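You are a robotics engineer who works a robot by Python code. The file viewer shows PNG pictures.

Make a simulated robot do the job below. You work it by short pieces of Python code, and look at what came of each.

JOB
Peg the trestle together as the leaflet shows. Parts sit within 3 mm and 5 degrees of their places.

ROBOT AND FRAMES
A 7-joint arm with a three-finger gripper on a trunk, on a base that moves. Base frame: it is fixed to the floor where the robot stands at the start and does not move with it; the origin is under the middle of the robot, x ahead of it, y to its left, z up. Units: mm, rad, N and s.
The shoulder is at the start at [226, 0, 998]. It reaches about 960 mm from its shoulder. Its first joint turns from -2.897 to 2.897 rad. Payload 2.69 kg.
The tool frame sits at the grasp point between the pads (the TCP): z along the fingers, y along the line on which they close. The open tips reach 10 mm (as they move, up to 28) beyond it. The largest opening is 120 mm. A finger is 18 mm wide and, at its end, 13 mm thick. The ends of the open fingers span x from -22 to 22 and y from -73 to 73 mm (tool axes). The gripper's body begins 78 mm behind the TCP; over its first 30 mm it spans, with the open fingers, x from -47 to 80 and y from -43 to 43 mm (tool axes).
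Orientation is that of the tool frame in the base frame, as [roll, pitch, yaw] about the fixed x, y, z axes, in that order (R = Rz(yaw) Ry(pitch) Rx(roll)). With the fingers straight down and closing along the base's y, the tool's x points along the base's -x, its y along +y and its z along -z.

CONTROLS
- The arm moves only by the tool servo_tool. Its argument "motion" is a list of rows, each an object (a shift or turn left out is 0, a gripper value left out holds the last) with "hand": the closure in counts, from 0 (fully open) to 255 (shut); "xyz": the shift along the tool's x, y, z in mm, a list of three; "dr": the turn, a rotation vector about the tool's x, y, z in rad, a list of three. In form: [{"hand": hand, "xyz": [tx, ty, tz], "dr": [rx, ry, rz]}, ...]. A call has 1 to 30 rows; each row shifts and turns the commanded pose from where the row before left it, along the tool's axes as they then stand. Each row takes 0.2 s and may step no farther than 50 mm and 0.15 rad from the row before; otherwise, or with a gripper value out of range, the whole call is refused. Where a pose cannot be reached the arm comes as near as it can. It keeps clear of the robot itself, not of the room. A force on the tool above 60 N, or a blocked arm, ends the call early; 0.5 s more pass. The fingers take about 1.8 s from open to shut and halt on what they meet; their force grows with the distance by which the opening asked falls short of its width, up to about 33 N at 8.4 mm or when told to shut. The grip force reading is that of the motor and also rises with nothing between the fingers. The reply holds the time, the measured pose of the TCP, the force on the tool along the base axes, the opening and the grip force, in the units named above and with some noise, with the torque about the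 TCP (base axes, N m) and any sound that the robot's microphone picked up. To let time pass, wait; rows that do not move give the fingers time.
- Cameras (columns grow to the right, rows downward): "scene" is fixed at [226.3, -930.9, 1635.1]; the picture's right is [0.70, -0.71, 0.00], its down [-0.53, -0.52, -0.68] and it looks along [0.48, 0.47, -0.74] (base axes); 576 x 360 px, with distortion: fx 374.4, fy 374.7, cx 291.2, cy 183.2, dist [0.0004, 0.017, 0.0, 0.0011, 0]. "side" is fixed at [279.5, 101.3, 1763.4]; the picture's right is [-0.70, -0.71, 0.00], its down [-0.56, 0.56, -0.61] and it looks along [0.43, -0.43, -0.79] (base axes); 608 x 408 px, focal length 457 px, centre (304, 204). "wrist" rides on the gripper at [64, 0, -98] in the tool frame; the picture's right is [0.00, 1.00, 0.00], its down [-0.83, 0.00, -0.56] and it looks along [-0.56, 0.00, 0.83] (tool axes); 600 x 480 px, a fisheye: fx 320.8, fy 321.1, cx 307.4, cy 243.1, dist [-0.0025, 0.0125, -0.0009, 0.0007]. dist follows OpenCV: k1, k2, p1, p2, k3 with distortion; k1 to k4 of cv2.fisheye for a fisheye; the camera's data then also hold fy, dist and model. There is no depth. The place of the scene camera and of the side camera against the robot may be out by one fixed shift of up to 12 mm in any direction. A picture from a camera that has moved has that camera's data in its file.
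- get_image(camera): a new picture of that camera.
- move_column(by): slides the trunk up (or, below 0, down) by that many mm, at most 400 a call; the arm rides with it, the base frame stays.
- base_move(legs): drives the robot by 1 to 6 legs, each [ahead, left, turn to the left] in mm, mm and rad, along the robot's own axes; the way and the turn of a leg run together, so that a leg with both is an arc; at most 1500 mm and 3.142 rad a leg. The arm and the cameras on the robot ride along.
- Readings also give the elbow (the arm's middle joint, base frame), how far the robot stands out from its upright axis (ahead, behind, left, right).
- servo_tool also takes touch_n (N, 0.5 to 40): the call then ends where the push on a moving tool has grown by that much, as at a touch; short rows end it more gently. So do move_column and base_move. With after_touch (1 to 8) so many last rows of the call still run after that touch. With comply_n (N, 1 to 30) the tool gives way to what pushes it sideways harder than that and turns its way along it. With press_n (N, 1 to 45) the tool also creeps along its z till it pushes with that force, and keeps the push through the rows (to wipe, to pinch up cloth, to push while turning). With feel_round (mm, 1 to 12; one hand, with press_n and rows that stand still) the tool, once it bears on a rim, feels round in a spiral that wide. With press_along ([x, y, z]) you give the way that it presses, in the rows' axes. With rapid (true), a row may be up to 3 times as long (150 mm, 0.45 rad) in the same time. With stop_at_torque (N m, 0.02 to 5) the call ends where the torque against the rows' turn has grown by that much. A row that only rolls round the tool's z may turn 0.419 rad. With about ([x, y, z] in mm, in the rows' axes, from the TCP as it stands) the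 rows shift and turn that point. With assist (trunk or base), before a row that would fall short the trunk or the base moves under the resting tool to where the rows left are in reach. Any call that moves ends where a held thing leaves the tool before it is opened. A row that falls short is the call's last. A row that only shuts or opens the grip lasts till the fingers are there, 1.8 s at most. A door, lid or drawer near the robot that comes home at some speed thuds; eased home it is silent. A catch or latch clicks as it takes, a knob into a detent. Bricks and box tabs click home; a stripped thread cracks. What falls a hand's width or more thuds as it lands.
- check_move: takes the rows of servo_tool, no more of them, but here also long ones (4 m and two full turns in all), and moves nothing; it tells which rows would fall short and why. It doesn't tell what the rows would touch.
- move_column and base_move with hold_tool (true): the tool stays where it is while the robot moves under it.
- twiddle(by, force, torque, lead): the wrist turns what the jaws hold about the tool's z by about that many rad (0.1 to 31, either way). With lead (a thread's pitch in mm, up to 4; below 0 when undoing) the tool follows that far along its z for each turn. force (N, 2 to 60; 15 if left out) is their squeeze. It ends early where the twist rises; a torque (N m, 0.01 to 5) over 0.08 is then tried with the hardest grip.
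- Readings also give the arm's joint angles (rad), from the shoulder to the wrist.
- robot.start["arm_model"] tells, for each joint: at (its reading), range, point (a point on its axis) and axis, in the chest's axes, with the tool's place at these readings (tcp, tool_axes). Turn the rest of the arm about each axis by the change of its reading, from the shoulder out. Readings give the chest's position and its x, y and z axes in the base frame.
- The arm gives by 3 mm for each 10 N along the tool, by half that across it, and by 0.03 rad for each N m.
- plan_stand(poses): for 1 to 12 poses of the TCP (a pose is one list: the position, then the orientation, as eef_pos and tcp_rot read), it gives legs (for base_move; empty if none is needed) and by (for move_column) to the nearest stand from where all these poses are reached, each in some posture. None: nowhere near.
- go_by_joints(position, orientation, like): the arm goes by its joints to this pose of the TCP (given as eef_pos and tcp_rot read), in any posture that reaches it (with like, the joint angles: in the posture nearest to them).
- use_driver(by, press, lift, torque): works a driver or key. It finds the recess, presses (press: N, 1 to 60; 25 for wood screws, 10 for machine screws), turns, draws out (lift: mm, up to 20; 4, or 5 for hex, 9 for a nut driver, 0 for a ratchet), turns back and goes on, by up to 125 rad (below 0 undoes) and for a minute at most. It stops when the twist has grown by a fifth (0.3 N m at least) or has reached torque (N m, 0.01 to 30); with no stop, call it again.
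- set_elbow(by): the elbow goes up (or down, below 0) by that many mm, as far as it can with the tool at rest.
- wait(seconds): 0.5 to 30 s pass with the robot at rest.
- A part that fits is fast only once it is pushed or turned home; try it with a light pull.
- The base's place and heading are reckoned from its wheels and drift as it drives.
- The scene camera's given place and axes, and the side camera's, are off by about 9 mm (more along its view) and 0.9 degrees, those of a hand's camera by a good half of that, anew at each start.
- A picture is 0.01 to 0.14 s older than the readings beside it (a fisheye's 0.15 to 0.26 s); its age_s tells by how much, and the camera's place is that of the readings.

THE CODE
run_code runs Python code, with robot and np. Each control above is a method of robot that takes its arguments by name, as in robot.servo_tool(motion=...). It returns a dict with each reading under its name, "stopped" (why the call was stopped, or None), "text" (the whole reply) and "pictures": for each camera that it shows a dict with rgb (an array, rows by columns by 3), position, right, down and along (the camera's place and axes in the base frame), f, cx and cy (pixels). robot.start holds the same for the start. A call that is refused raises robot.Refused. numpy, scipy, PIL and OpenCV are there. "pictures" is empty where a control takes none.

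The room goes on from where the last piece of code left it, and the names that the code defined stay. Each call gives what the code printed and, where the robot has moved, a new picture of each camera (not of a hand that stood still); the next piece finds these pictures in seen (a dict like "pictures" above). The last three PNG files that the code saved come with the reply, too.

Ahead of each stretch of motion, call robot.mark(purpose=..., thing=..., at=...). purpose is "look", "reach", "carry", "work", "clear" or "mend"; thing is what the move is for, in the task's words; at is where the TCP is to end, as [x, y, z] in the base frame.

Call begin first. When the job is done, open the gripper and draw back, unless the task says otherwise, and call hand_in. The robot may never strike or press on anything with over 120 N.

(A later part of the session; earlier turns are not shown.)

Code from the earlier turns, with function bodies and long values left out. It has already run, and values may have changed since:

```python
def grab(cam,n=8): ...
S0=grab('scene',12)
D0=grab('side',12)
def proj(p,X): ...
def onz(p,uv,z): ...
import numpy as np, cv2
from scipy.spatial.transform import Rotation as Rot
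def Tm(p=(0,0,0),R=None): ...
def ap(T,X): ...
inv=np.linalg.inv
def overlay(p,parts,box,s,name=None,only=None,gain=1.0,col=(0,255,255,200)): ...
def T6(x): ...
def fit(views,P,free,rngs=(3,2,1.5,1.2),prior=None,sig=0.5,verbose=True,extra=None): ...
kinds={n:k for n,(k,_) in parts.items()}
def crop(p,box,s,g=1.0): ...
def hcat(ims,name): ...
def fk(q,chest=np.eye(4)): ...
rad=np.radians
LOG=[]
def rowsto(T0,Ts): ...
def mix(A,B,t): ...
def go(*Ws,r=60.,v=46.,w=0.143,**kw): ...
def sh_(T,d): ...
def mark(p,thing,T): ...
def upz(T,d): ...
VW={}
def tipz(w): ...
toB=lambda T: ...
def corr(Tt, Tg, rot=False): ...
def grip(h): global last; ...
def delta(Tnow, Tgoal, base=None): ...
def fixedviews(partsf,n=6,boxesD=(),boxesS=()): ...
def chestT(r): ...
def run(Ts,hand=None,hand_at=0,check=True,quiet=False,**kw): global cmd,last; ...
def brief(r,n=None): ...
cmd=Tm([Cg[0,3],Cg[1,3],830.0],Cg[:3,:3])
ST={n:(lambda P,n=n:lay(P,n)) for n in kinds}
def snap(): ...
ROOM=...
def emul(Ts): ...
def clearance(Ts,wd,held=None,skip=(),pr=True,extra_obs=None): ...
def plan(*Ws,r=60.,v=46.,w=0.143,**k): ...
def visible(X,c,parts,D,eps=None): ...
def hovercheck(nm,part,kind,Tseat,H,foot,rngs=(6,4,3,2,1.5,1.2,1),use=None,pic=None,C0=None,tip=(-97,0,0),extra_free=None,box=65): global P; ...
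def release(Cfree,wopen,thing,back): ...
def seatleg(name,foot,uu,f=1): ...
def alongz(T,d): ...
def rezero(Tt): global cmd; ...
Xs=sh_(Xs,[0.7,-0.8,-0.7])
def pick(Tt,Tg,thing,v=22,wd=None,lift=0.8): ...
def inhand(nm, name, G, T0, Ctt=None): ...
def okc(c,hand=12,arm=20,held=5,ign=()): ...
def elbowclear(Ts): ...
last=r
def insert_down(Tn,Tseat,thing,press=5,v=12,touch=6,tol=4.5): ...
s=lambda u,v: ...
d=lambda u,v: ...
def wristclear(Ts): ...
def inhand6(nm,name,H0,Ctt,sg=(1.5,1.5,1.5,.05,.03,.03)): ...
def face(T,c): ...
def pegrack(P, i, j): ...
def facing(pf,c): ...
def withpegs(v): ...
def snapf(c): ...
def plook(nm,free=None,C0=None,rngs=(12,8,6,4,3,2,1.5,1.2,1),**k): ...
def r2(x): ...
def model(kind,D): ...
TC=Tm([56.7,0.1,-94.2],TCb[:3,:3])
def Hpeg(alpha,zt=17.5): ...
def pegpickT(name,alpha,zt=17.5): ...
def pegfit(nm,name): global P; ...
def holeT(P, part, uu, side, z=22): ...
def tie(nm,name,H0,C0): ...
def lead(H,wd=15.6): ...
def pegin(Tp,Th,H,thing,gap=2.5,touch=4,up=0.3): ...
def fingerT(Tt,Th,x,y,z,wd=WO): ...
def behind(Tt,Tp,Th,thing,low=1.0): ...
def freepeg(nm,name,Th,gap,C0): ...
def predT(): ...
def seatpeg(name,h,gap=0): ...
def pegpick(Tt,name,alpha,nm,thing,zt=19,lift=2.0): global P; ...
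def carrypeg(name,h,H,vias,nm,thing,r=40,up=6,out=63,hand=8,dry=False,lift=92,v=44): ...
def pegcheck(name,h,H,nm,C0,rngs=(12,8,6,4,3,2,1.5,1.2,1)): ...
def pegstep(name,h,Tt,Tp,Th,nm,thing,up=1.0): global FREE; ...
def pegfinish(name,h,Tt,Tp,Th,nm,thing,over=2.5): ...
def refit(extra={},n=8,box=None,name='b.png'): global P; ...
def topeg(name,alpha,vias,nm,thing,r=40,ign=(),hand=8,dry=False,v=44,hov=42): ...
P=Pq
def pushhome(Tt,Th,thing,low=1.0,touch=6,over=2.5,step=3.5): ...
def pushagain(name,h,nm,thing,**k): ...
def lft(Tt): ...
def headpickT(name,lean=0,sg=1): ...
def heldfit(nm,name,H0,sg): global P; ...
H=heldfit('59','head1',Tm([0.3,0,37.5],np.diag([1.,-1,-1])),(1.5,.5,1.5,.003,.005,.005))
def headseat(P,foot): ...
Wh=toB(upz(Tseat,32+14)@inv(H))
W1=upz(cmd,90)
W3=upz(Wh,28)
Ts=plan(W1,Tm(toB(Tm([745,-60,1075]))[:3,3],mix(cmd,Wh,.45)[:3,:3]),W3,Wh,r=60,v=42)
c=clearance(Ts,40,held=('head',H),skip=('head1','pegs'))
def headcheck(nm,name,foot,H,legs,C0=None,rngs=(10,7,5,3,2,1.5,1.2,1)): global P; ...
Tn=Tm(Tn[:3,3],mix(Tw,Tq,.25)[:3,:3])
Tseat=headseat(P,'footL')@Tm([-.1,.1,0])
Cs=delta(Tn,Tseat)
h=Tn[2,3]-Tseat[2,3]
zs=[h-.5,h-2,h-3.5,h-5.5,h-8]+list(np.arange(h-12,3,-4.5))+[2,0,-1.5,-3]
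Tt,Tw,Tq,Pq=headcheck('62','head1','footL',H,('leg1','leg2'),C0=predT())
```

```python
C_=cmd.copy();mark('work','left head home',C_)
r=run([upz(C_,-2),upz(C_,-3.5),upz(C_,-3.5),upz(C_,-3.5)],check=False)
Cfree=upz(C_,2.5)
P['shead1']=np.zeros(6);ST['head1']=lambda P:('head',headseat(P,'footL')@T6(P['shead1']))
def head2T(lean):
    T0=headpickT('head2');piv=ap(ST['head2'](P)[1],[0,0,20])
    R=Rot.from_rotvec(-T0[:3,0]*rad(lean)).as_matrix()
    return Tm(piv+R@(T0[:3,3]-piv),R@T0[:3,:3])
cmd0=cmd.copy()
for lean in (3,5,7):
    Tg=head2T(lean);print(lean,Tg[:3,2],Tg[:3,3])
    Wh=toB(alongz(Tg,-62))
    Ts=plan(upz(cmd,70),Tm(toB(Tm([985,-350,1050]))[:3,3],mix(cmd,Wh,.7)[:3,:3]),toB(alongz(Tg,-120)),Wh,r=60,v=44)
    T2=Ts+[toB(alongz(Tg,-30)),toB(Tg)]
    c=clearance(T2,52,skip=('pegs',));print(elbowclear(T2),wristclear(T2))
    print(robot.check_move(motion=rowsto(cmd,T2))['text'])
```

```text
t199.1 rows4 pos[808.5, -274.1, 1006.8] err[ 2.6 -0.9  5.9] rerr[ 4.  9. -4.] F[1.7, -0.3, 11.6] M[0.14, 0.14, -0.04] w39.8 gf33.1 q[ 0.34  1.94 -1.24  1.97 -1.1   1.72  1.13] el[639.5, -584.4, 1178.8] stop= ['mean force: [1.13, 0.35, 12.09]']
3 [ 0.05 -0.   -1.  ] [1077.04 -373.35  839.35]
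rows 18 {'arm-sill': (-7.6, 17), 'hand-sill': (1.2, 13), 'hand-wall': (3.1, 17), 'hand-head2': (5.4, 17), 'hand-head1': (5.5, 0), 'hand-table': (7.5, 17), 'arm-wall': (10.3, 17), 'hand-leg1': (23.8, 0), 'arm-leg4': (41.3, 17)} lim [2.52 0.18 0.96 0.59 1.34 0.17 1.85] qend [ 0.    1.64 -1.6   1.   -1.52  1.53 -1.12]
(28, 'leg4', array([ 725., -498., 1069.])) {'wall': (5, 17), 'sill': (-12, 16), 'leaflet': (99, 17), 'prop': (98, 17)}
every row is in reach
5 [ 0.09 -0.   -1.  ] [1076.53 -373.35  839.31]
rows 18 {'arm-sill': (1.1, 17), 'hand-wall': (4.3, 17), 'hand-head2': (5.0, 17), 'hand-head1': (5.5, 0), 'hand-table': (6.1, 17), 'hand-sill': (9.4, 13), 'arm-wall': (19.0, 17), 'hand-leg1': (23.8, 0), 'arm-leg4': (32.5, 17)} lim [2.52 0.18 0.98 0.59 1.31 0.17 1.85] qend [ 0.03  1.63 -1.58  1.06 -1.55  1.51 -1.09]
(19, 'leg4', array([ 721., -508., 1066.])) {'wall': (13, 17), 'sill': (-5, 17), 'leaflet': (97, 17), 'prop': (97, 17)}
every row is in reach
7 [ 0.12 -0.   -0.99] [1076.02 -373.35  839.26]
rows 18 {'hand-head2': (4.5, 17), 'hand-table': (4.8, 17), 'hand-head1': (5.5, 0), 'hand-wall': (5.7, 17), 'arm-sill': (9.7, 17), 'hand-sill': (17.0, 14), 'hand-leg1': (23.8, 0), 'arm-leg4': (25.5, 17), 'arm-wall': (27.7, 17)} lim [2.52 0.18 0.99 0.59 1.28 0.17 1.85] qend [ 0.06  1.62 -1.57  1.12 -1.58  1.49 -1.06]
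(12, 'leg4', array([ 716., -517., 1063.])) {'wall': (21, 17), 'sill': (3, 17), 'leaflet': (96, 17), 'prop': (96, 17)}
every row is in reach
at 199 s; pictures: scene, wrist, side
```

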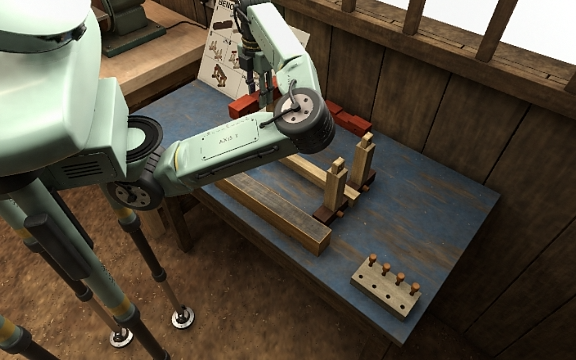

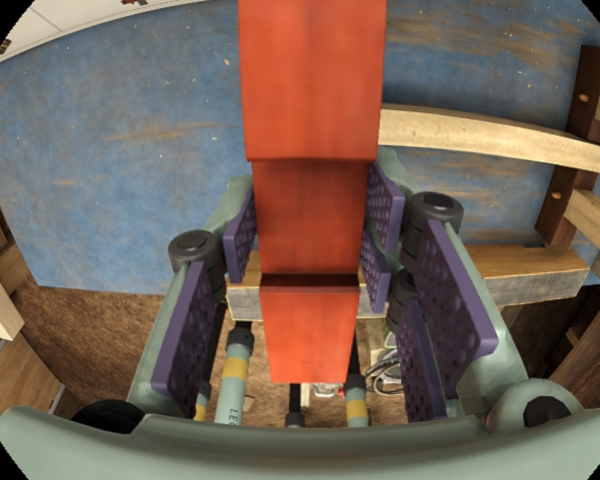

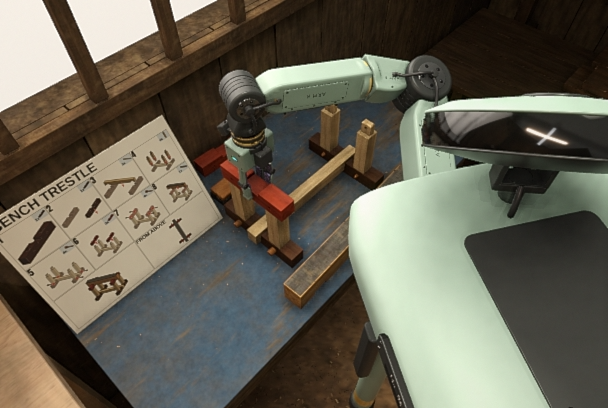

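```python
import contextlib
@contextlib.contextmanager
def pretend(q,C):
    global last,cmd
    l0,c0=last,cmd
    last=dict(last);last['joint angles']=list(q);cmd=C.copy()
    try:yield
    finally:last,cmd=l0,c0
def nullraise(q,C,dz):
    ch=Xs@chestT(last);T=Xs@C;z0=fk(q,ch)[1][3][2];q=q.copy()
    for it in range(400):
        Tq,O,A=fk(q,ch);e=np.r_[(T[:3,3]-Tq[:3,3])/300,Rot.from_matrix(T[:3,:3]@Tq[:3,:3].T).as_rotvec()]
        J=np.r_[np.cross(A,Tq[:3,3]-O).T/300,A.T];n=np.linalg.svd(J)[2][-1];dz_=sum(n[i]*np.cross(A[i],O[3]-O[i])[2] for i in range(3))
        if (O[3][2]-z0-dz)*np.sign(dz)>0:break
        q=q+np.linalg.pinv(J)@e+0.005*n*np.sign(dz_*dz)
    return q
print(model('block',P)[1] if kinds.get('block')=='block' else ST['block'](P),ROOM['wall'],ROOM['sill'])
W2_=54.
def head2poses(lean,d=40):
    Th_=ST['head2'](P)[1];T0=headpickT('head2');y=T0[:3,1];R=Rot.from_rotvec(-T0[:3,0]*rad(lean)).as_matrix()@T0[:3,:3]
    edge=ap(Th_,[0,0,40])+20*y
    o=edge-R[:,1]*(W2_/2-4.5);tip=o+R[:,2]*tipz(W2_)-R[:,1]*(W2_/2+13);o=o+R[:,2]*((P['ZT']+7-tip[2])/R[2,2])
    return Tm(o,R),upz(sh_(T0,-d*y),1)
for lean in(9,11):
  Tg,Te=head2poses(lean);print(lean,Tg[:3,3],Te[:3,3])
  Wh=toB(alongz(Tg,-62))
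  Ts=plan(upz(cmd,70),Tm(toB(Tm([975,-350,1050]))[:3,3],mix(cmd,Wh,.7)[:3,:3]),toB(alongz(Tg,-120)),Wh,r=60,v=44)
  c=clearance(Ts,W2_,skip=('pegs',));print(elbowclear(Ts),wristclear(Ts))
  q=emul(Ts)[-1][0]
  for dz in(50,80):
    q2=nullraise(q,Wh,dz)
    with pretend(q2,Wh):
        T2=[Wh,toB(alongz(Tg,-30)),toB(Tg)]+[toB(mix(Tg,Te,t)) for t in(.33,.66,1)]
        print('  dz',dz,q2.round(2));c=clearance(T2,W2_,skip=('pegs','head2'));print('  ',elbowclear(T2),wristclear(T2))
```

```text
[[[-50. -29.   0.]
  [ 50.  29.  36.]]] (array([[   1.  ,   -0.04,    0.  , 1130.  ],
       [   0.04,    1.  ,    0.  , -440.  ],
       [   0.  ,    0.  ,    1.  ,    0.  ],
       [   0.  ,    0.  ,    0.  ,    1.  ]]), [0, -2000, 0], [100, 2000, 2000]) (array([[   1.  ,   -0.04,    0.  , 1112.  ],
       [   0.04,    1.  ,    0.  , -440.  ],
       [   0.  ,    0.  ,    1.  ,    0.  ],
       [   0.  ,    0.  ,    0.  ,    1.  ]]), [0, -2000, 1065], [100, 2000, 1145])
9 [1075.31 -373.34  842.88] [1037.81 -373.27  840.37]
rows 16 {'hand-head1': (6.5, 0), 'hand-wall': (16.0, 15), 'hand-leg1': (24.3, 0), 'hand-sill': (24.4, 14), 'arm-sill': (28.3, 15), 'arm-leg4': (43.8, 15)} lim [2.52 0.18 1.07 0.59 1.3  0.17 1.85] qend [ 0.1   1.7  -1.5   1.19 -1.56  1.55 -1.02]
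(38, 'leg4', array([ 706., -529., 1093.])) {'wall': (39, 15), 'sill': (21, 15), 'leaflet': (111, 15), 'prop': (110, 15)}
  dz 50 [ 0.09  1.86 -1.75  1.19 -1.31  1.38 -1.05]
rows 6 {'hand-wall': (6.3, 2), 'hand-table': (7.3, 2), 'hand-block': (13.5, 5), 'arm-sill': (18.6, 2), 'arm-wall': (36.5, 2)} lim [2.77 0.3  0.76 1.14 1.5  0.56 1.94] qend [ 0.07  1.78 -1.8   1.17 -1.29  1.44 -1.06]
   (66, 'leg4', array([ 709., -518., 1111.])) {'wall': (29, 2), 'sill': (11, 2), 'leaflet': (96, 2), 'prop': (96, 2)}
  dz 80 [ 0.07  1.97 -1.92  1.19 -1.15  1.28 -1.08]
rows 6 {'hand-wall': (6.3, 2), 'hand-table': (7.3, 2), 'hand-block': (13.5, 5), 'arm-sill': (18.6, 2), 'arm-wall': (36.5, 2)} lim [2.79 0.22 0.63 1.14 1.63 0.64 1.91] qend [ 0.05  1.86 -1.94  1.17 -1.15  1.36 -1.09]
   (94, 'leg4', array([ 708., -508., 1135.])) {'wall': (30, 2), 'sill': (12, 2), 'leaflet': (96, 2), 'prop': (96, 2)}
11 [1075.   -373.34  844.1 ] [1037.81 -373.27  840.37]
rows 16 {'hand-head1': (6.5, 0), 'hand-wall': (18.9, 15), 'hand-leg1': (24.3, 0), 'arm-sill': (38.8, 15), 'arm-leg4': (39.6, 15)} lim [2.52 0.18 1.08 0.59 1.27 0.17 1.85] qend [ 0.13  1.69 -1.48  1.25 -1.59  1.53 -1.  ]
(36, 'leg4', array([ 700., -539., 1090.])) {'wall': (49, 15), 'sill': (31, 15), 'leaflet': (113, 15), 'prop': (113, 15)}
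  dz 50 [ 0.13  1.85 -1.71  1.25 -1.36  1.37 -1.01]
rows 6 {'hand-wall': (7.0, 2), 'hand-table': (7.3, 2), 'hand-block': (13.5, 5), 'arm-sill': (19.2, 5), 'arm-wall': (37.2, 5)} lim [2.73 0.31 0.79 1.14 1.45 0.55 1.95] qend [ 0.07  1.76 -1.78  1.17 -1.31  1.46 -1.05]
   (60, 'leg4', array([ 704., -527., 1108.])) {'wall': (30, 5), 'sill': (12, 5), 'leaflet': (96, 2), 'prop': (96, 3)}
  dz 80 [ 0.1   1.95 -1.87  1.25 -1.21  1.26 -1.04]
rows 6 {'hand-wall': (7.0, 2), 'hand-table': (7.3, 2), 'hand-block': (13.5, 5), 'arm-sill': (19.2, 5), 'arm-wall': (37.2, 5)} lim [2.75 0.22 0.66 1.14 1.57 0.62 1.92] qend [ 0.05  1.84 -1.9   1.17 -1.19  1.38 -1.08]
   (88, 'leg4', array([ 704., -518., 1133.])) {'wall': (31, 5), 'sill': (13, 5), 'leaflet': (97, 2), 'prop': (97, 2)}
at 199 s; pictures: none, as the robot has not moved
```

```python
Tg,Te=head2poses(11,42);Wh=toB(alongz(Tg,-64))
release(Cfree,55,'left head',upz(Cfree,70))
Ts=plan(upz(cmd,72),Tm(toB(Tm([975,-350,1050]))[:3,3],mix(cmd,Wh,.7)[:3,:3]),toB(alongz(Tg,-120)),Wh,r=50,v=44)
c=clearance(Ts,W2_,skip=('pegs',));print(elbowclear(Ts),wristclear(Ts))
if okc(c,ign=('hand-head1',)):
    mark('reach','second head',Wh);run(Ts)
    Tt=plook('63',free={'head20':[4,4,2]});print(P['head20'])
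    ps=grab('scene',4);pd=grab('side',4);hcat([crop(ps,(230,0,430,200),3.6,1.3),crop(pd,(160,20,380,240),3.27,1.3)],'b.png')
```

```text
t200.5 rowsNone pos[807.8, -275.4, 1008.6] err[ 1.9 -2.2  1.7] rerr[-1.  9. -1.] F[-0.1, 0.7, 0.1] M[-0.03, -0.01, 0.0] w54.5 gf0.1 q[ 0.34  1.94 -1.24  1.98 -1.1   1.72  1.13] el[639.4, -583.0, 1179.2] stop= ['mean force: [-0.11, 0.35, -0.46]']
rows 16 {'hand-head1': (6.6, 0), 'hand-wall': (19.2, 15), 'arm-sill': (39.2, 15), 'arm-leg4': (39.5, 15)} lim [2.53 0.17 1.08 0.6  1.27 0.16 1.85] qend [ 0.14  1.69 -1.48  1.26 -1.59  1.53 -0.99]
(36, 'leg4', array([ 701., -540., 1091.])) {'wall': (49, 15), 'sill': (31, 15), 'leaflet': (114, 15), 'prop': (114, 15)}
t204.6 rows16 pos[1070.9, -387.3, 898.6] err[ 0.5 -1.5 -0.9] rerr[-1.  6. -2.] F[0.3, 0.6, 0.0] M[-0.02, -0.05, 0.0] w54.5 gf0.0 q[ 0.13  1.68 -1.47  1.24 -1.6   1.55 -1.  ] el[706.2, -547.6, 1077.2] stop= []
n [804] mad [0.19]
  true-cmd [ 1.1 -0.9 -3.4] [-2.2 -0.1  3. ]  true-read [ 0.6  0.6 -2.5] [-1.2 -6.5  5.2]  true-cam [ 2.6  0.  -3. ] [-0.8 -6.  -1.4]
  sd [0.44 0.34 0.23 0.8  1.21 1.03] tool [1063.89 -374.17  903.53]
[1077.75 -373.32   89.97]
at 205 s; pictures: scene, wrist, side, a.png, b.png
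```

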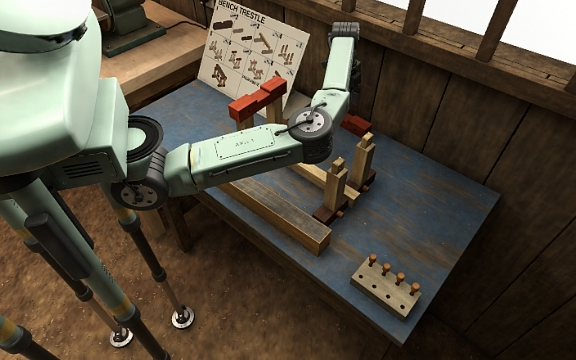

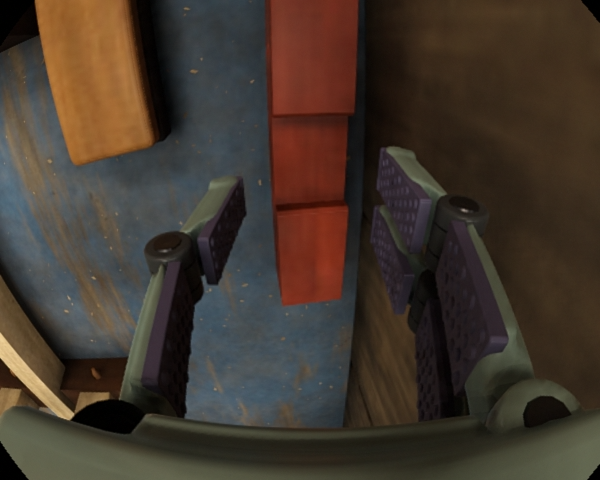

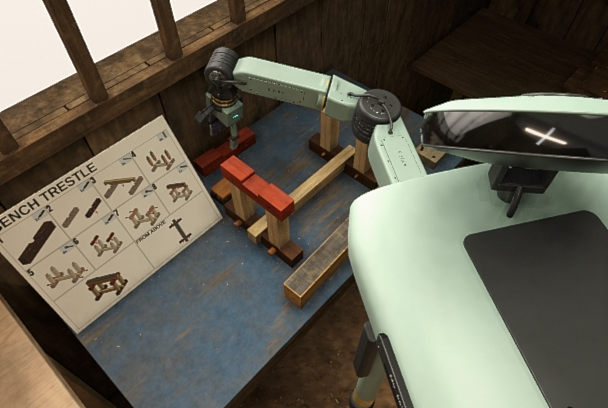

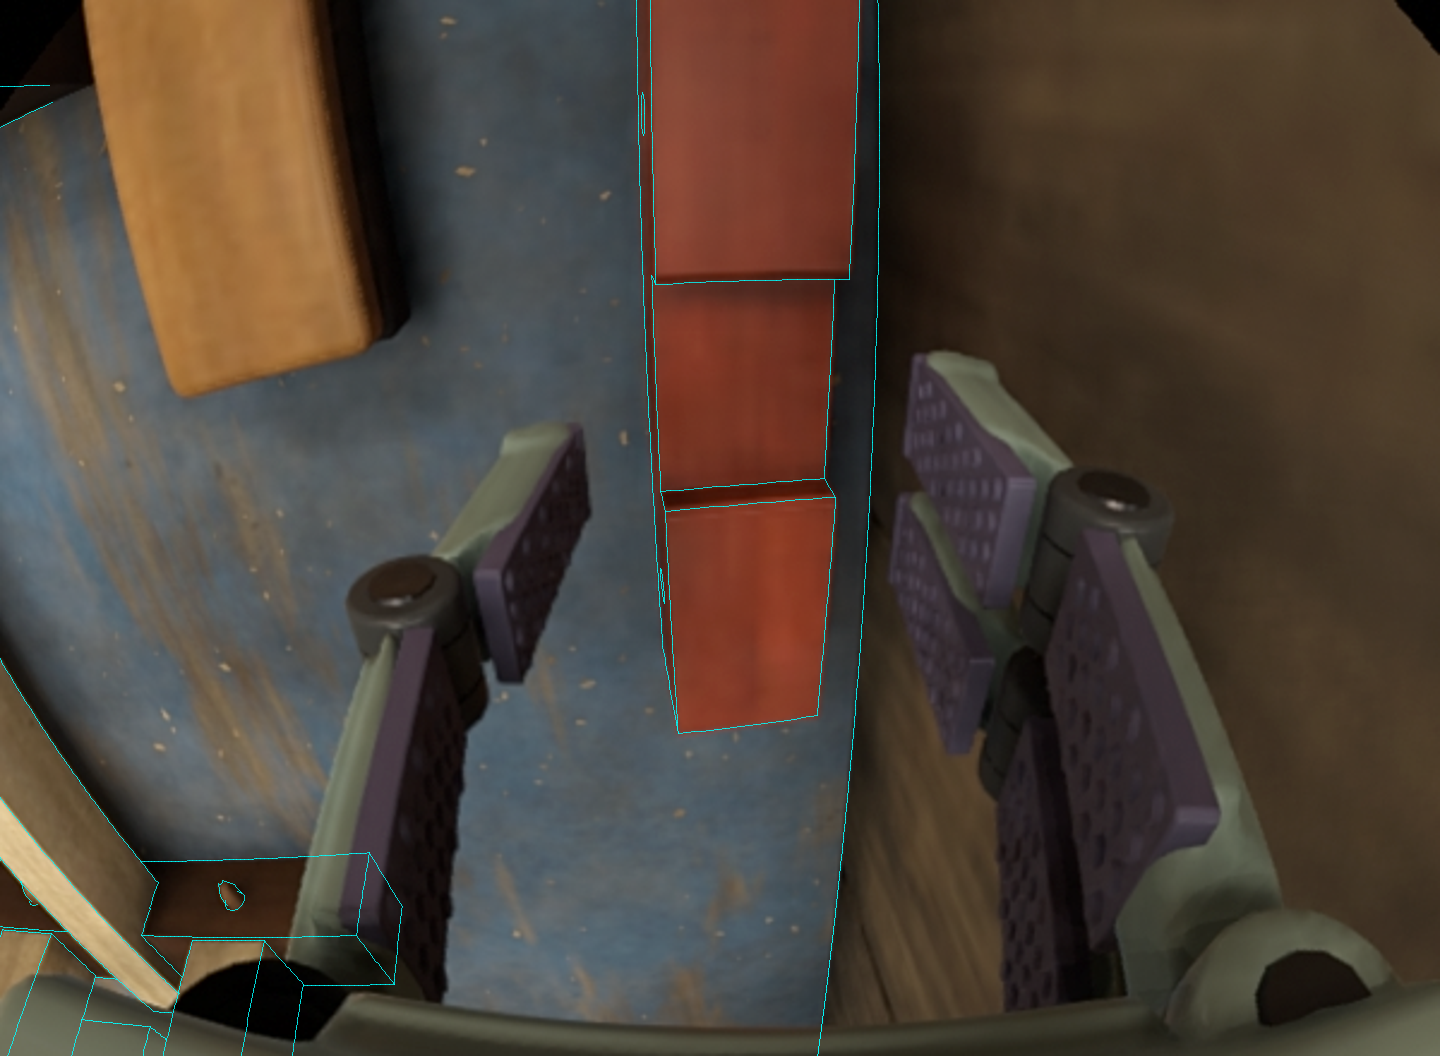

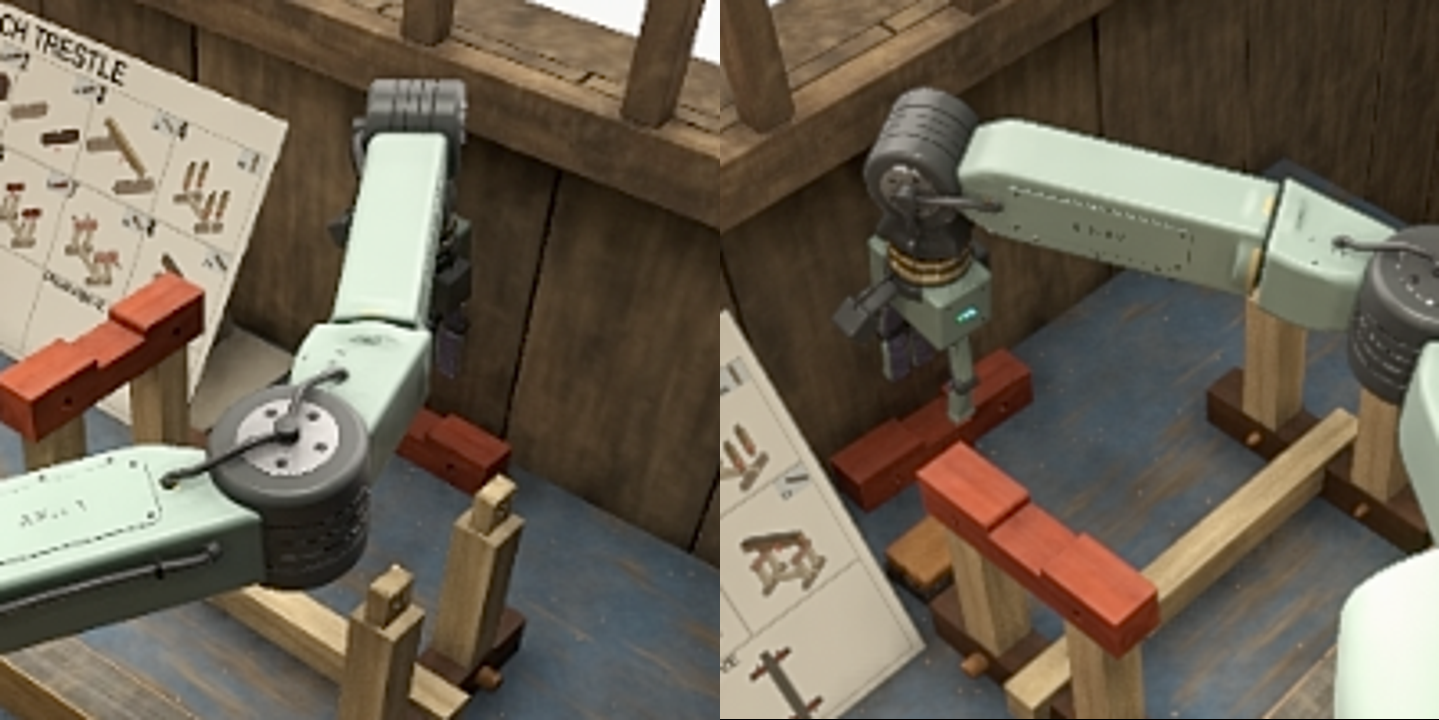

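```python
Tg,Te=head2poses(11,42)
mark('reach','second head',toB(Tg))
r=robot.set_elbow(by=55);last=r;LOG.append(r);brief(r)
Tt=plook('64',C0=predT(),rngs=(6,4,3,2,1.5,1.2,1))
Cg=corr(Tt,Tg,rot=True);Ce=delta(Tg,Te,base=Cg)
T2=[cmd,mix(cmd,Cg,.5),Cg]+[mix(Cg,Ce,t) for t in(.33,.66,1)]
c=clearance([toB(x) for x in (Tt,mix(Tt,Tg,.5),Tg,mix(Tg,Te,.33),mix(Tg,Te,.66),Te)],54.5,skip=('pegs','head2'));print(elbowclear(T2),wristclear(T2))
print(robot.check_move(motion=rowsto(cmd,T2))['text'])
```

```text
t205.5 rowsNone pos[1071.0, -387.2, 898.9] err[ 0.6 -1.4 -0.6] rerr[-3.  3.  1.] F[0.5, 0.4, -0.6] M[-0.01, 0.0, -0.01] w54.5 gf0.1 q[ 0.13  1.86 -1.72  1.24 -1.35  1.37 -1.02] el[700.5, -537.3, 1132.8] stop= []
n [804] mad [0.22]
  true-cmd [ 1.4 -0.8 -2.6] [-4.4  0.2  2.7]  true-read [ 0.8  0.5 -2. ] [-1.4 -3.2  1.8]  true-cam [ 1.4 -0.1 -3. ] [-0.6 -5.3  0. ]
  sd [0.1  0.15 0.12 0.72 0.52 0.3 ] tool [1064.23 -374.15  904.34]
rows 6 {'hand-wall': (6.9, 2), 'hand-table': (7.3, 2), 'hand-block': (13.0, 5), 'arm-sill': (21.3, 5), 'arm-wall': (39.3, 5)} lim [2.74 0.31 0.79 1.16 1.45 0.55 1.95] qend [ 0.08  1.77 -1.78  1.19 -1.31  1.46 -1.05]
(62, 'leg4', array([ 704., -529., 1110.])) {'wall': (33, 5), 'sill': (15, 5), 'leaflet': (97, 2), 'prop': (97, 2)}
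every row is in reach
at 206 s; pictures: scene, wrist, side, a.png
```

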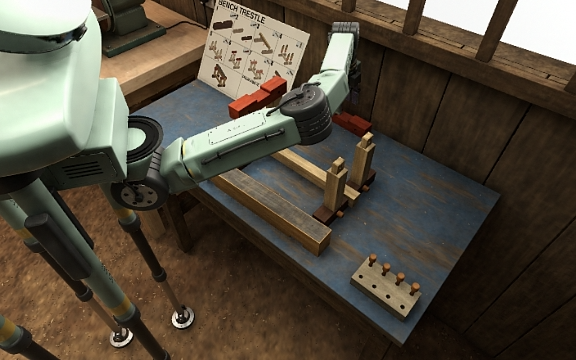

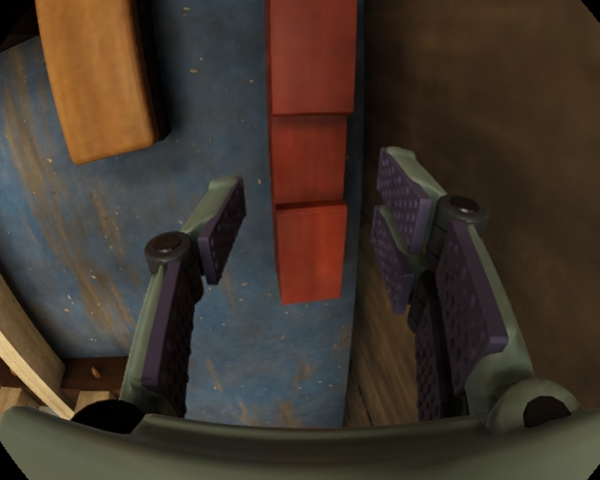

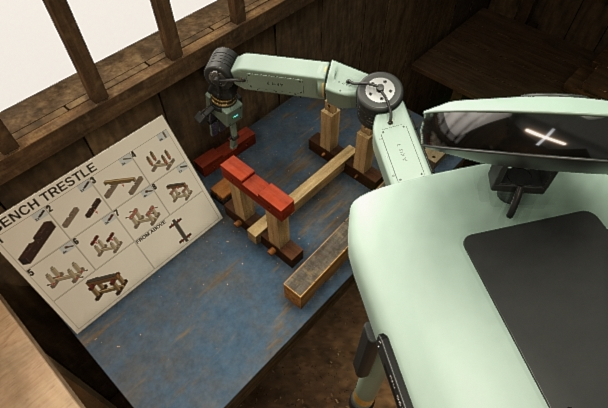

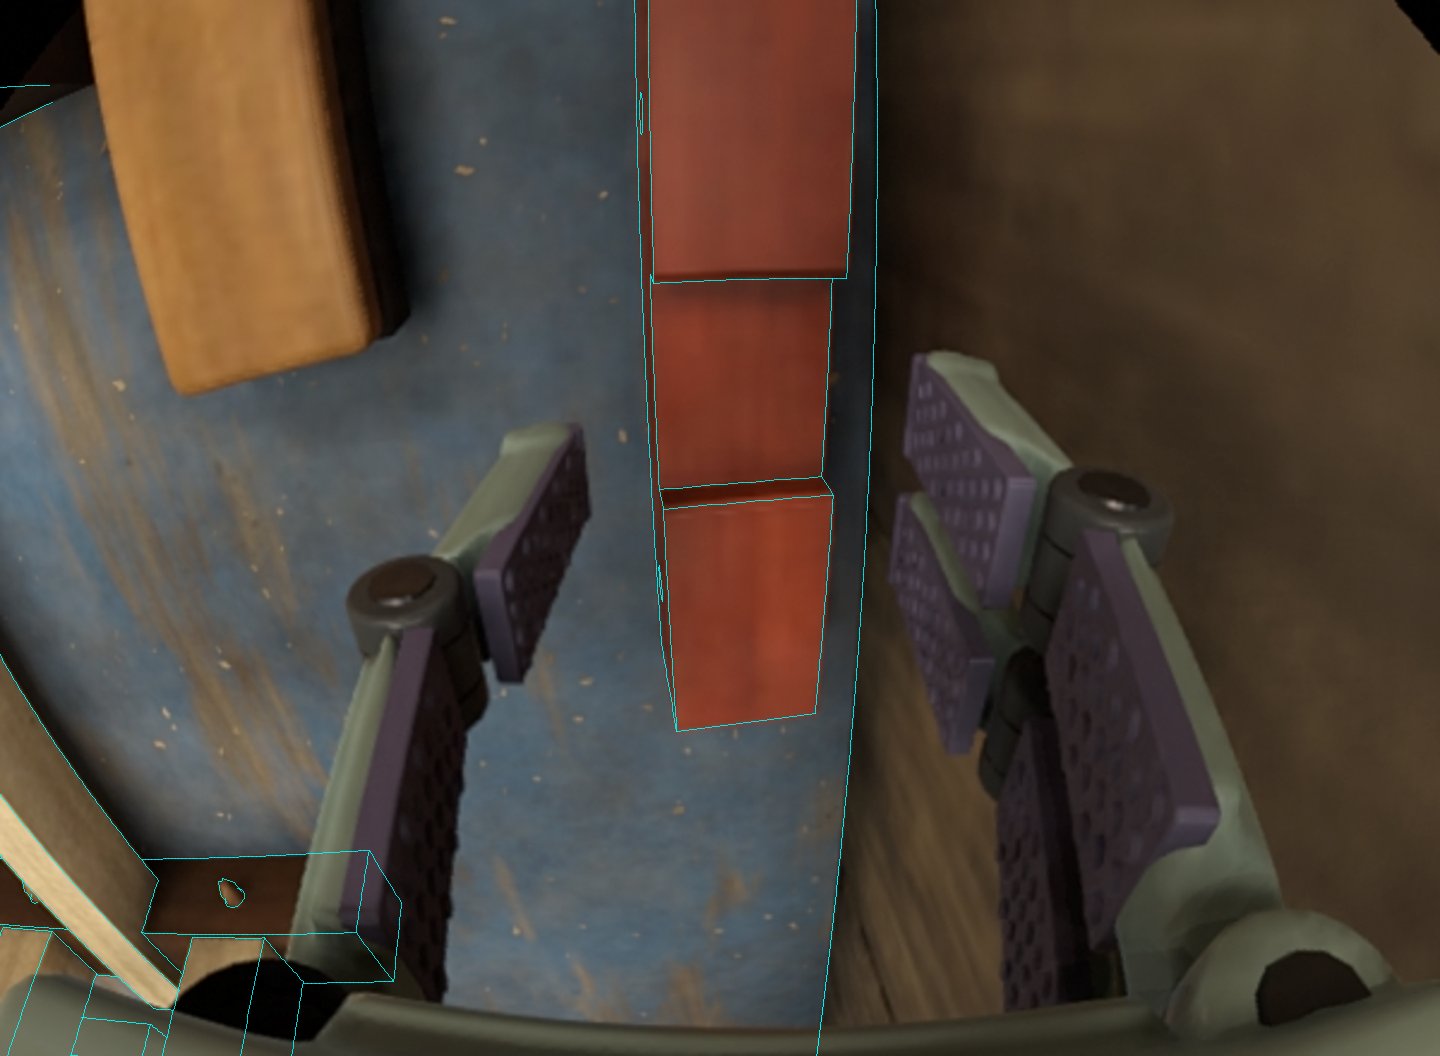

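```python
mark('reach','second head',Cg);r=go(upz(Cg,0.7),v=18,touch_n=5)
Tt=plook('65',C0=predT(),rngs=(6,4,3,2,1.5,1.2,1));print(inv(Tg)@Tt)
ps=grab('scene',4);pd=grab('side',4);hcat([crop(ps,(230,0,430,200),3.6,1.3),crop(pd,(160,20,380,240),3.27,1.3)],'b.png')
```

```text
t208.4 rows6 pos[1082.0, -386.3, 838.4] err[ 0.9 -1.2 -1.6] rerr[-4.  5.  0.] F[0.3, 0.1, -0.1] M[-0.04, 0.0, 0.04] w54.5 gf0.0 q[ 0.1   1.77 -1.77  1.22 -1.41  1.3  -1.01] el[708.6, -534.6, 1103.2] stop= []
n [378] mad [0.22]
  true-cmd [ 1.4 -1.7 -1.8] [ 7.6 10.3  9.1]  true-read [ 0.4 -0.6 -0.2] [12.   5.8  9.1]  true-cam [ 2.  -2.5 -1.8] [13.   4.4  2.8]
  sd [0.07 0.18 0.15 1.34 0.54 0.62] tool [1074.84 -374.2   845.58]
[[ 1.    0.    0.01 -0.88]
 [-0.    1.   -0.01  0.19]
 [-0.01  0.01  1.   -1.47]
 [ 0.    0.    0.    1.  ]]
at 208 s; pictures: scene, wrist, side, a.png, b.png
```

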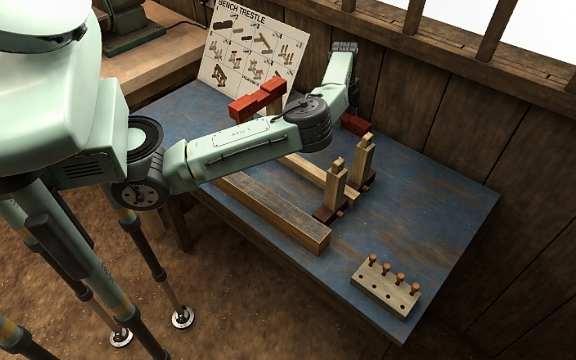

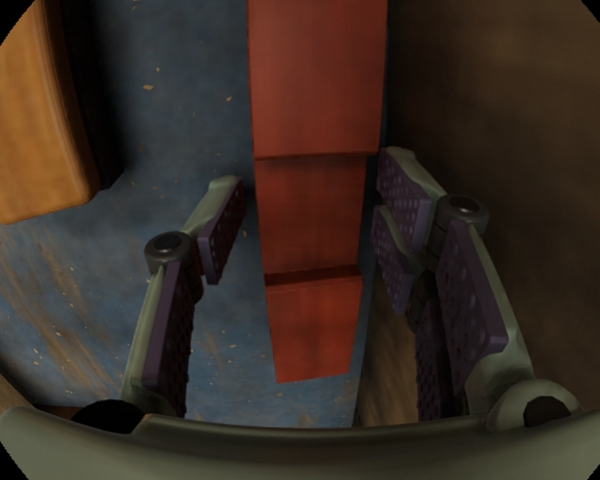

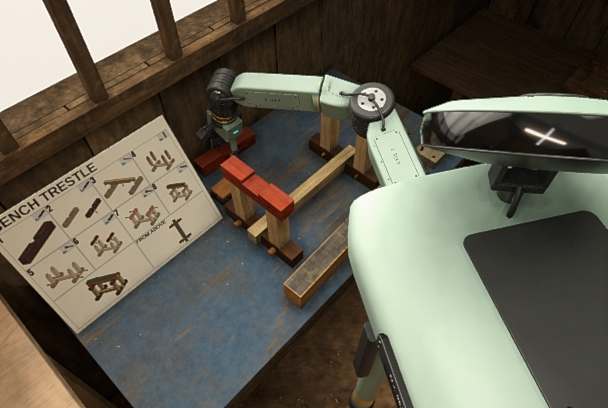

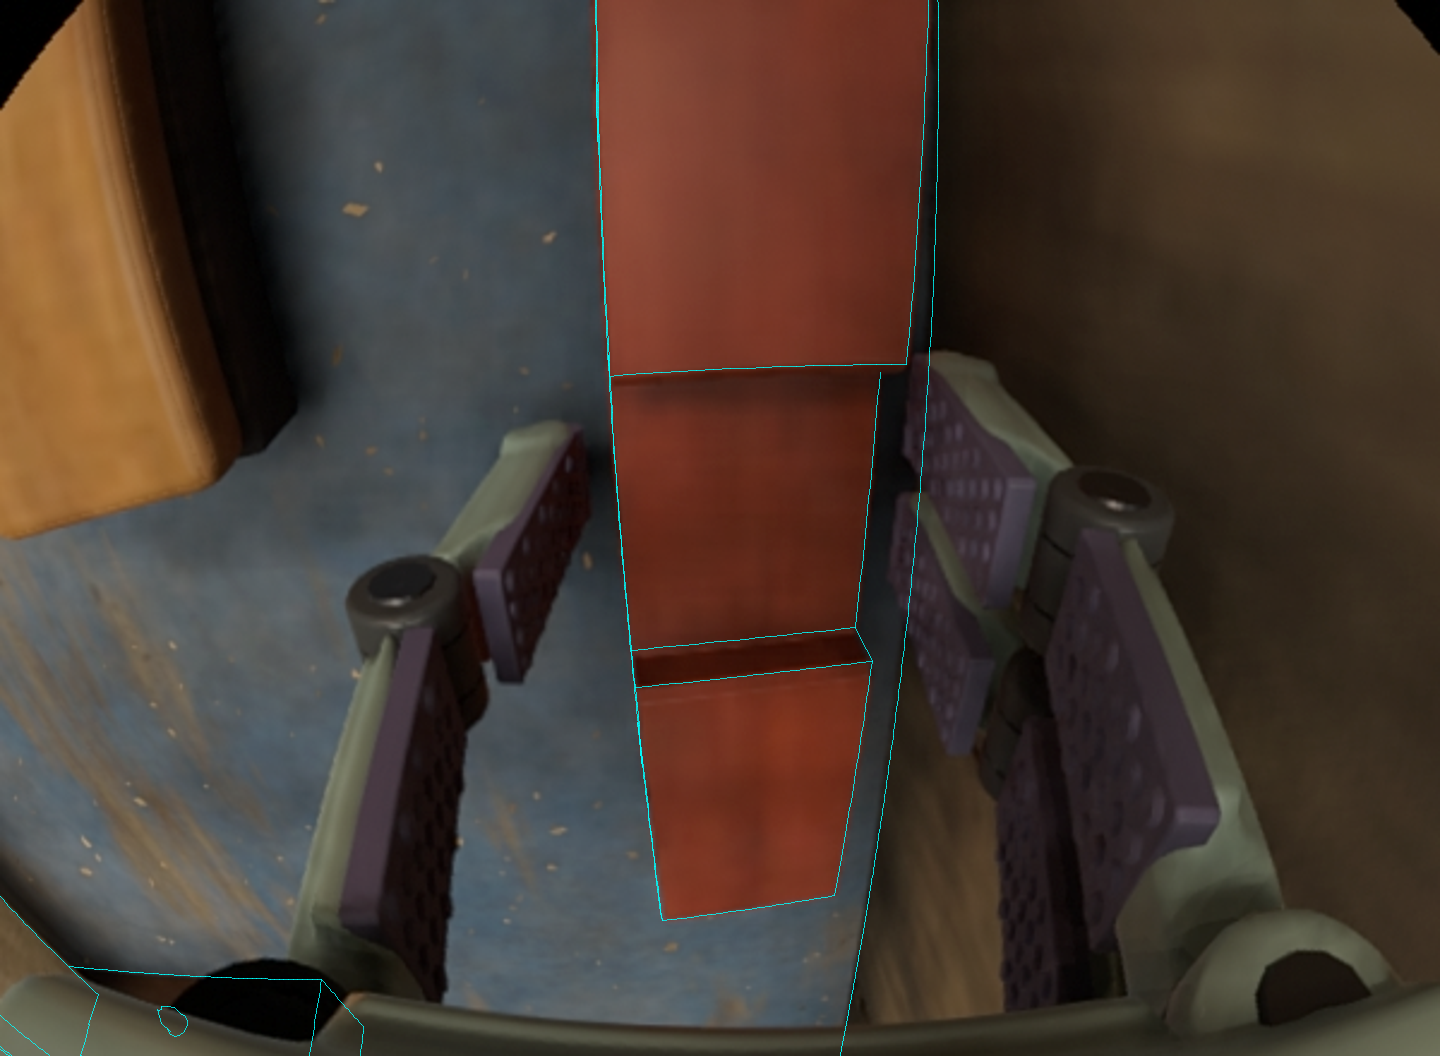

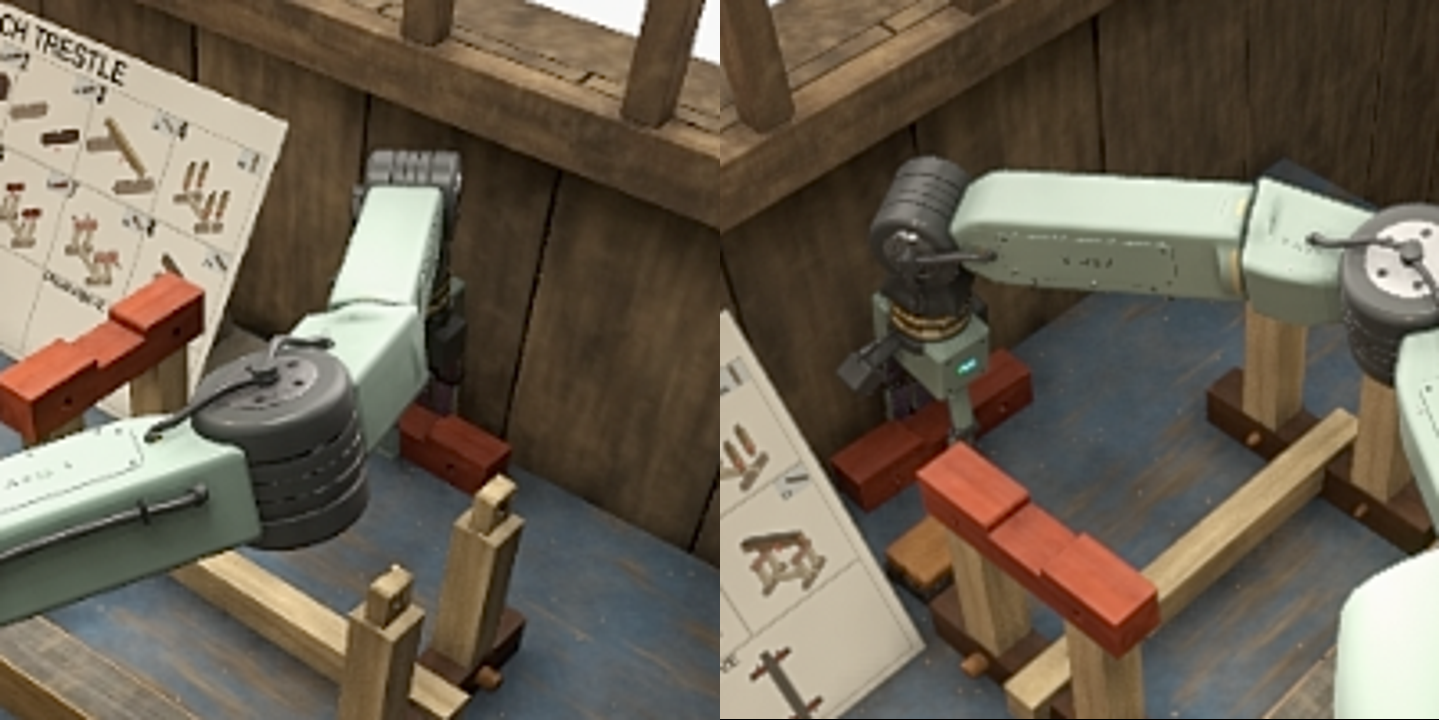

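```python
cam=VW['65']['cam'](P)
bp=[onz(cam,np.array(u)/2.4,P['ZT']) for u in([297,408],[225,10])];print(bp)
Ce=delta(Tg,Te,base=Cg);Ce=upz(Ce,.5)
if max(np.ravel(b)[0] for b in bp)<1000:
    mark('work','second head out from the wall',Ce);r=go(Ce,v=9,w=.06,touch_n=8)
    if not r['stopped']:
        grip(255);P['head20']=P['head20']+[-42,0,0]
        Tt=plook('66',C0=predT(),free={'head20':[3,3,1.5]});print(P['head20']);print(inv(Tt)@ST['head2'](P)[1])
```

```text
[array([[ 998.22, -359.27,  804.66]]), array([[ 994.8 , -284.83,  804.66]])]
t210.7 rows7 pos[1042.3, -385.4, 835.8] err[-0.1 -0.8 -0.5] rerr[-2.  8. -1.] F[0.8, 0.3, 0.3] M[0.03, 0.0, 0.01] w54.9 gf0.8 q[ 0.08  1.77 -1.77  1.18 -1.31  1.47 -1.05] el[713.4, -527.7, 1100.0] stop= []
t211.9 rowsNone pos[1042.5, -385.4, 836.1] err[ 0.1 -0.8 -0.2] rerr[ 1.  7. -2.] F[-1.1, -0.2, -0.7] M[0.03, -0.04, -0.02] w40.2 gf32.8 q[ 0.08  1.77 -1.77  1.18 -1.31  1.47 -1.05] el[713.4, -527.7, 1100.0] stop= ['mean force: [0.45, -0.16, 0.03]']
n [661] mad [0.17]
  true-cmd [ 2.  -1.3 -1.9] [ 1.3  3.8 -1.4]  true-read [ 1.9 -0.4 -1.8] [ 0.  -3.   0.8]  true-cam [ 2.1  0.3 -2.5] [ 0.2 -2.2 -4.8]
  sd [0.3  0.28 0.15 0.76 0.93 0.71] tool [1036.77 -373.76  841.77]
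[1036.87 -372.33   89.45]
[[ 1.    0.    0.01  1.24]
 [ 0.   -1.   -0.    0.23]
 [ 0.01  0.   -1.   37.11]
 [ 0.    0.    0.    1.  ]]
at 212 s; pictures: scene, wrist, side, a.png
```

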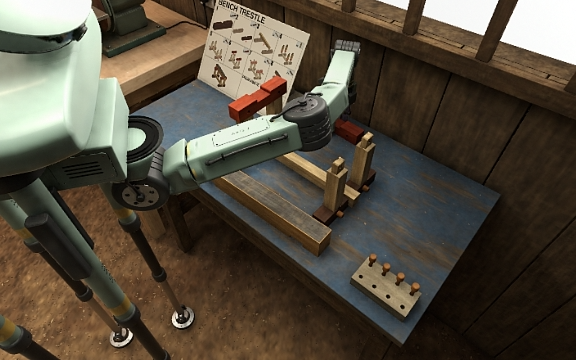

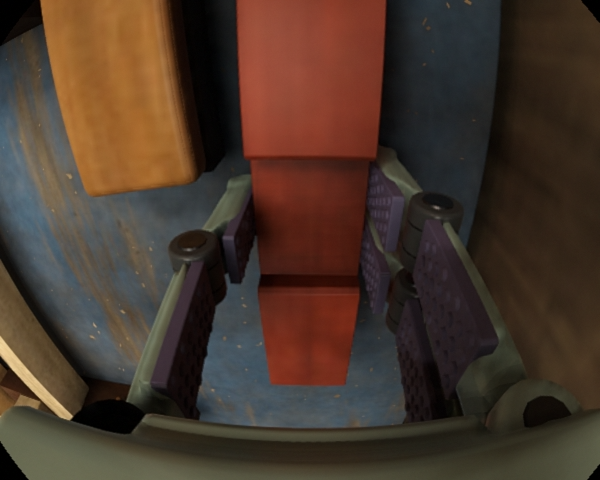

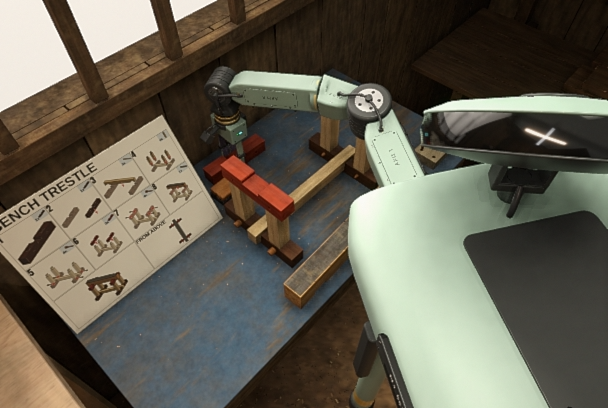

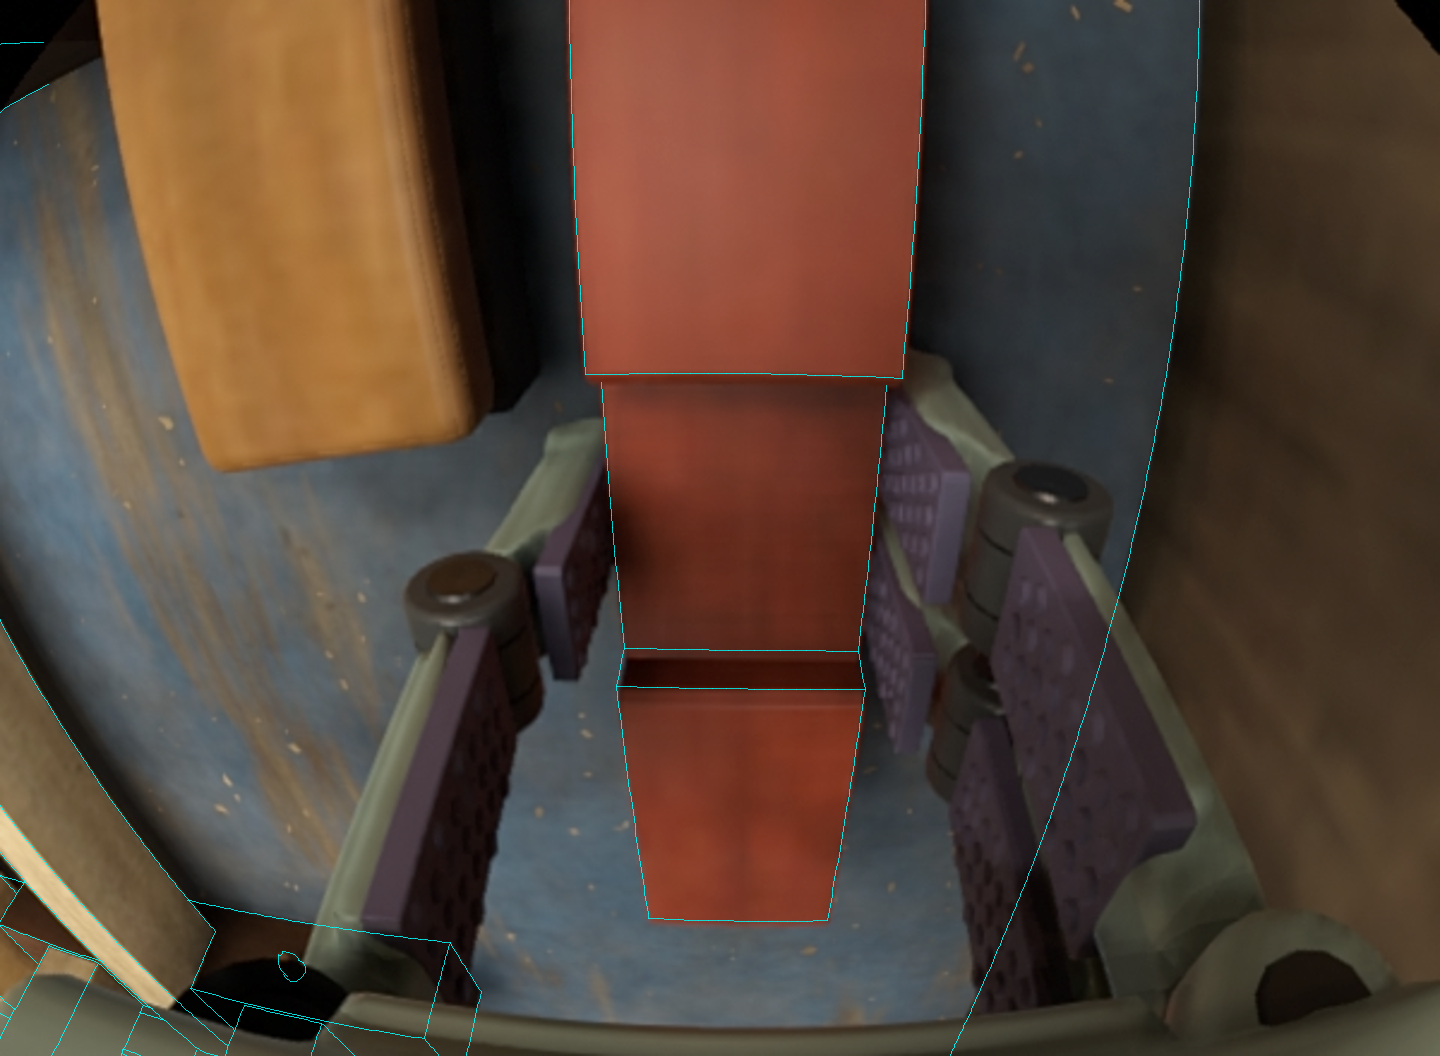

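```python
H=heldfit('66','head2',Tm([0.6,0,36.6],np.diag([1.,-1,-1])),(1.5,.5,1.5,.003,.005,.005));print(H)
Tseat=headseat(P,'footR')
for l in('leg4','leg3'):print(l,ap(inv(Tseat)@ST[l](P)[1],[97,0,0]))
Wh=toB(upz(Tseat,32+11)@inv(H));W3=upz(Wh,32)
W1=sh_(upz(cmd,75),[-3,0,0])
Ts=plan(W1,Tm(toB(Tm([965,-440,1075]))[:3,3],mix(cmd,Wh,.4)[:3,:3]),W3,Wh,r=55,v=42)
c=clearance(Ts,40,held=('head',H),skip=('head2','pegs'));print(elbowclear(Ts),wristclear(Ts))
print(robot.check_move(motion=rowsto(cmd,Ts+[upz(Wh,-46)]))['text'])
for t in Ts:print((Xs@t@H)[:3,3].round(0),end=' ')
```

```text
[ 0.4  -0.03 -0.24  3.12 12.38 -3.51] [0.04 0.07 0.05 1.94 0.7  0.32]
[[ 1.    0.    0.01  1.  ]
 [ 0.   -1.    0.    0.03]
 [ 0.01 -0.   -1.   36.84]
 [ 0.    0.    0.    1.  ]]
leg4 [-60.   0.  32.]
leg3 [60.  0. 32.]
rows 16 {'held-table': (7.4, 0), 'held-leg3': (13.0, 15), 'held-leg4': (13.0, 15), 'hand-block': (14.0, 1), 'hand-table': (18.4, 0), 'held-block': (20.2, 1), 'arm-sill': (22.7, 0), 'arm-wall': (40.7, 0)} lim [1.95 0.16 0.81 0.88 1.56 0.16 1.96] qend [ 0.92  1.96 -1.26  1.68 -1.15  1.8   0.29]
(68, 'leg4', array([ 706., -524., 1114.])) {'wall': (33, 0), 'sill': (15, 0), 'leaflet': (98, 0), 'prop': (98, 0)}
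every row is in reach
[1034. -371.  819.] [1033. -372.  845.] [1027. -377.  884.] [1016. -388.  920.] [1001. -403.  955.] [ 987. -418.  989.] [ 971. -434. 1019.] [ 952. -452. 1036.] [ 930. -473. 1041.] [ 907. -495. 1043.] [ 884. -516. 1044.] [ 861. -538. 1046.] [ 838. -559. 1048.] [ 820. -576. 1042.] [ 812. -584. 1026.] [ 812. -584. 1018.]
at 212 s; pictures: scene, wrist, side
```

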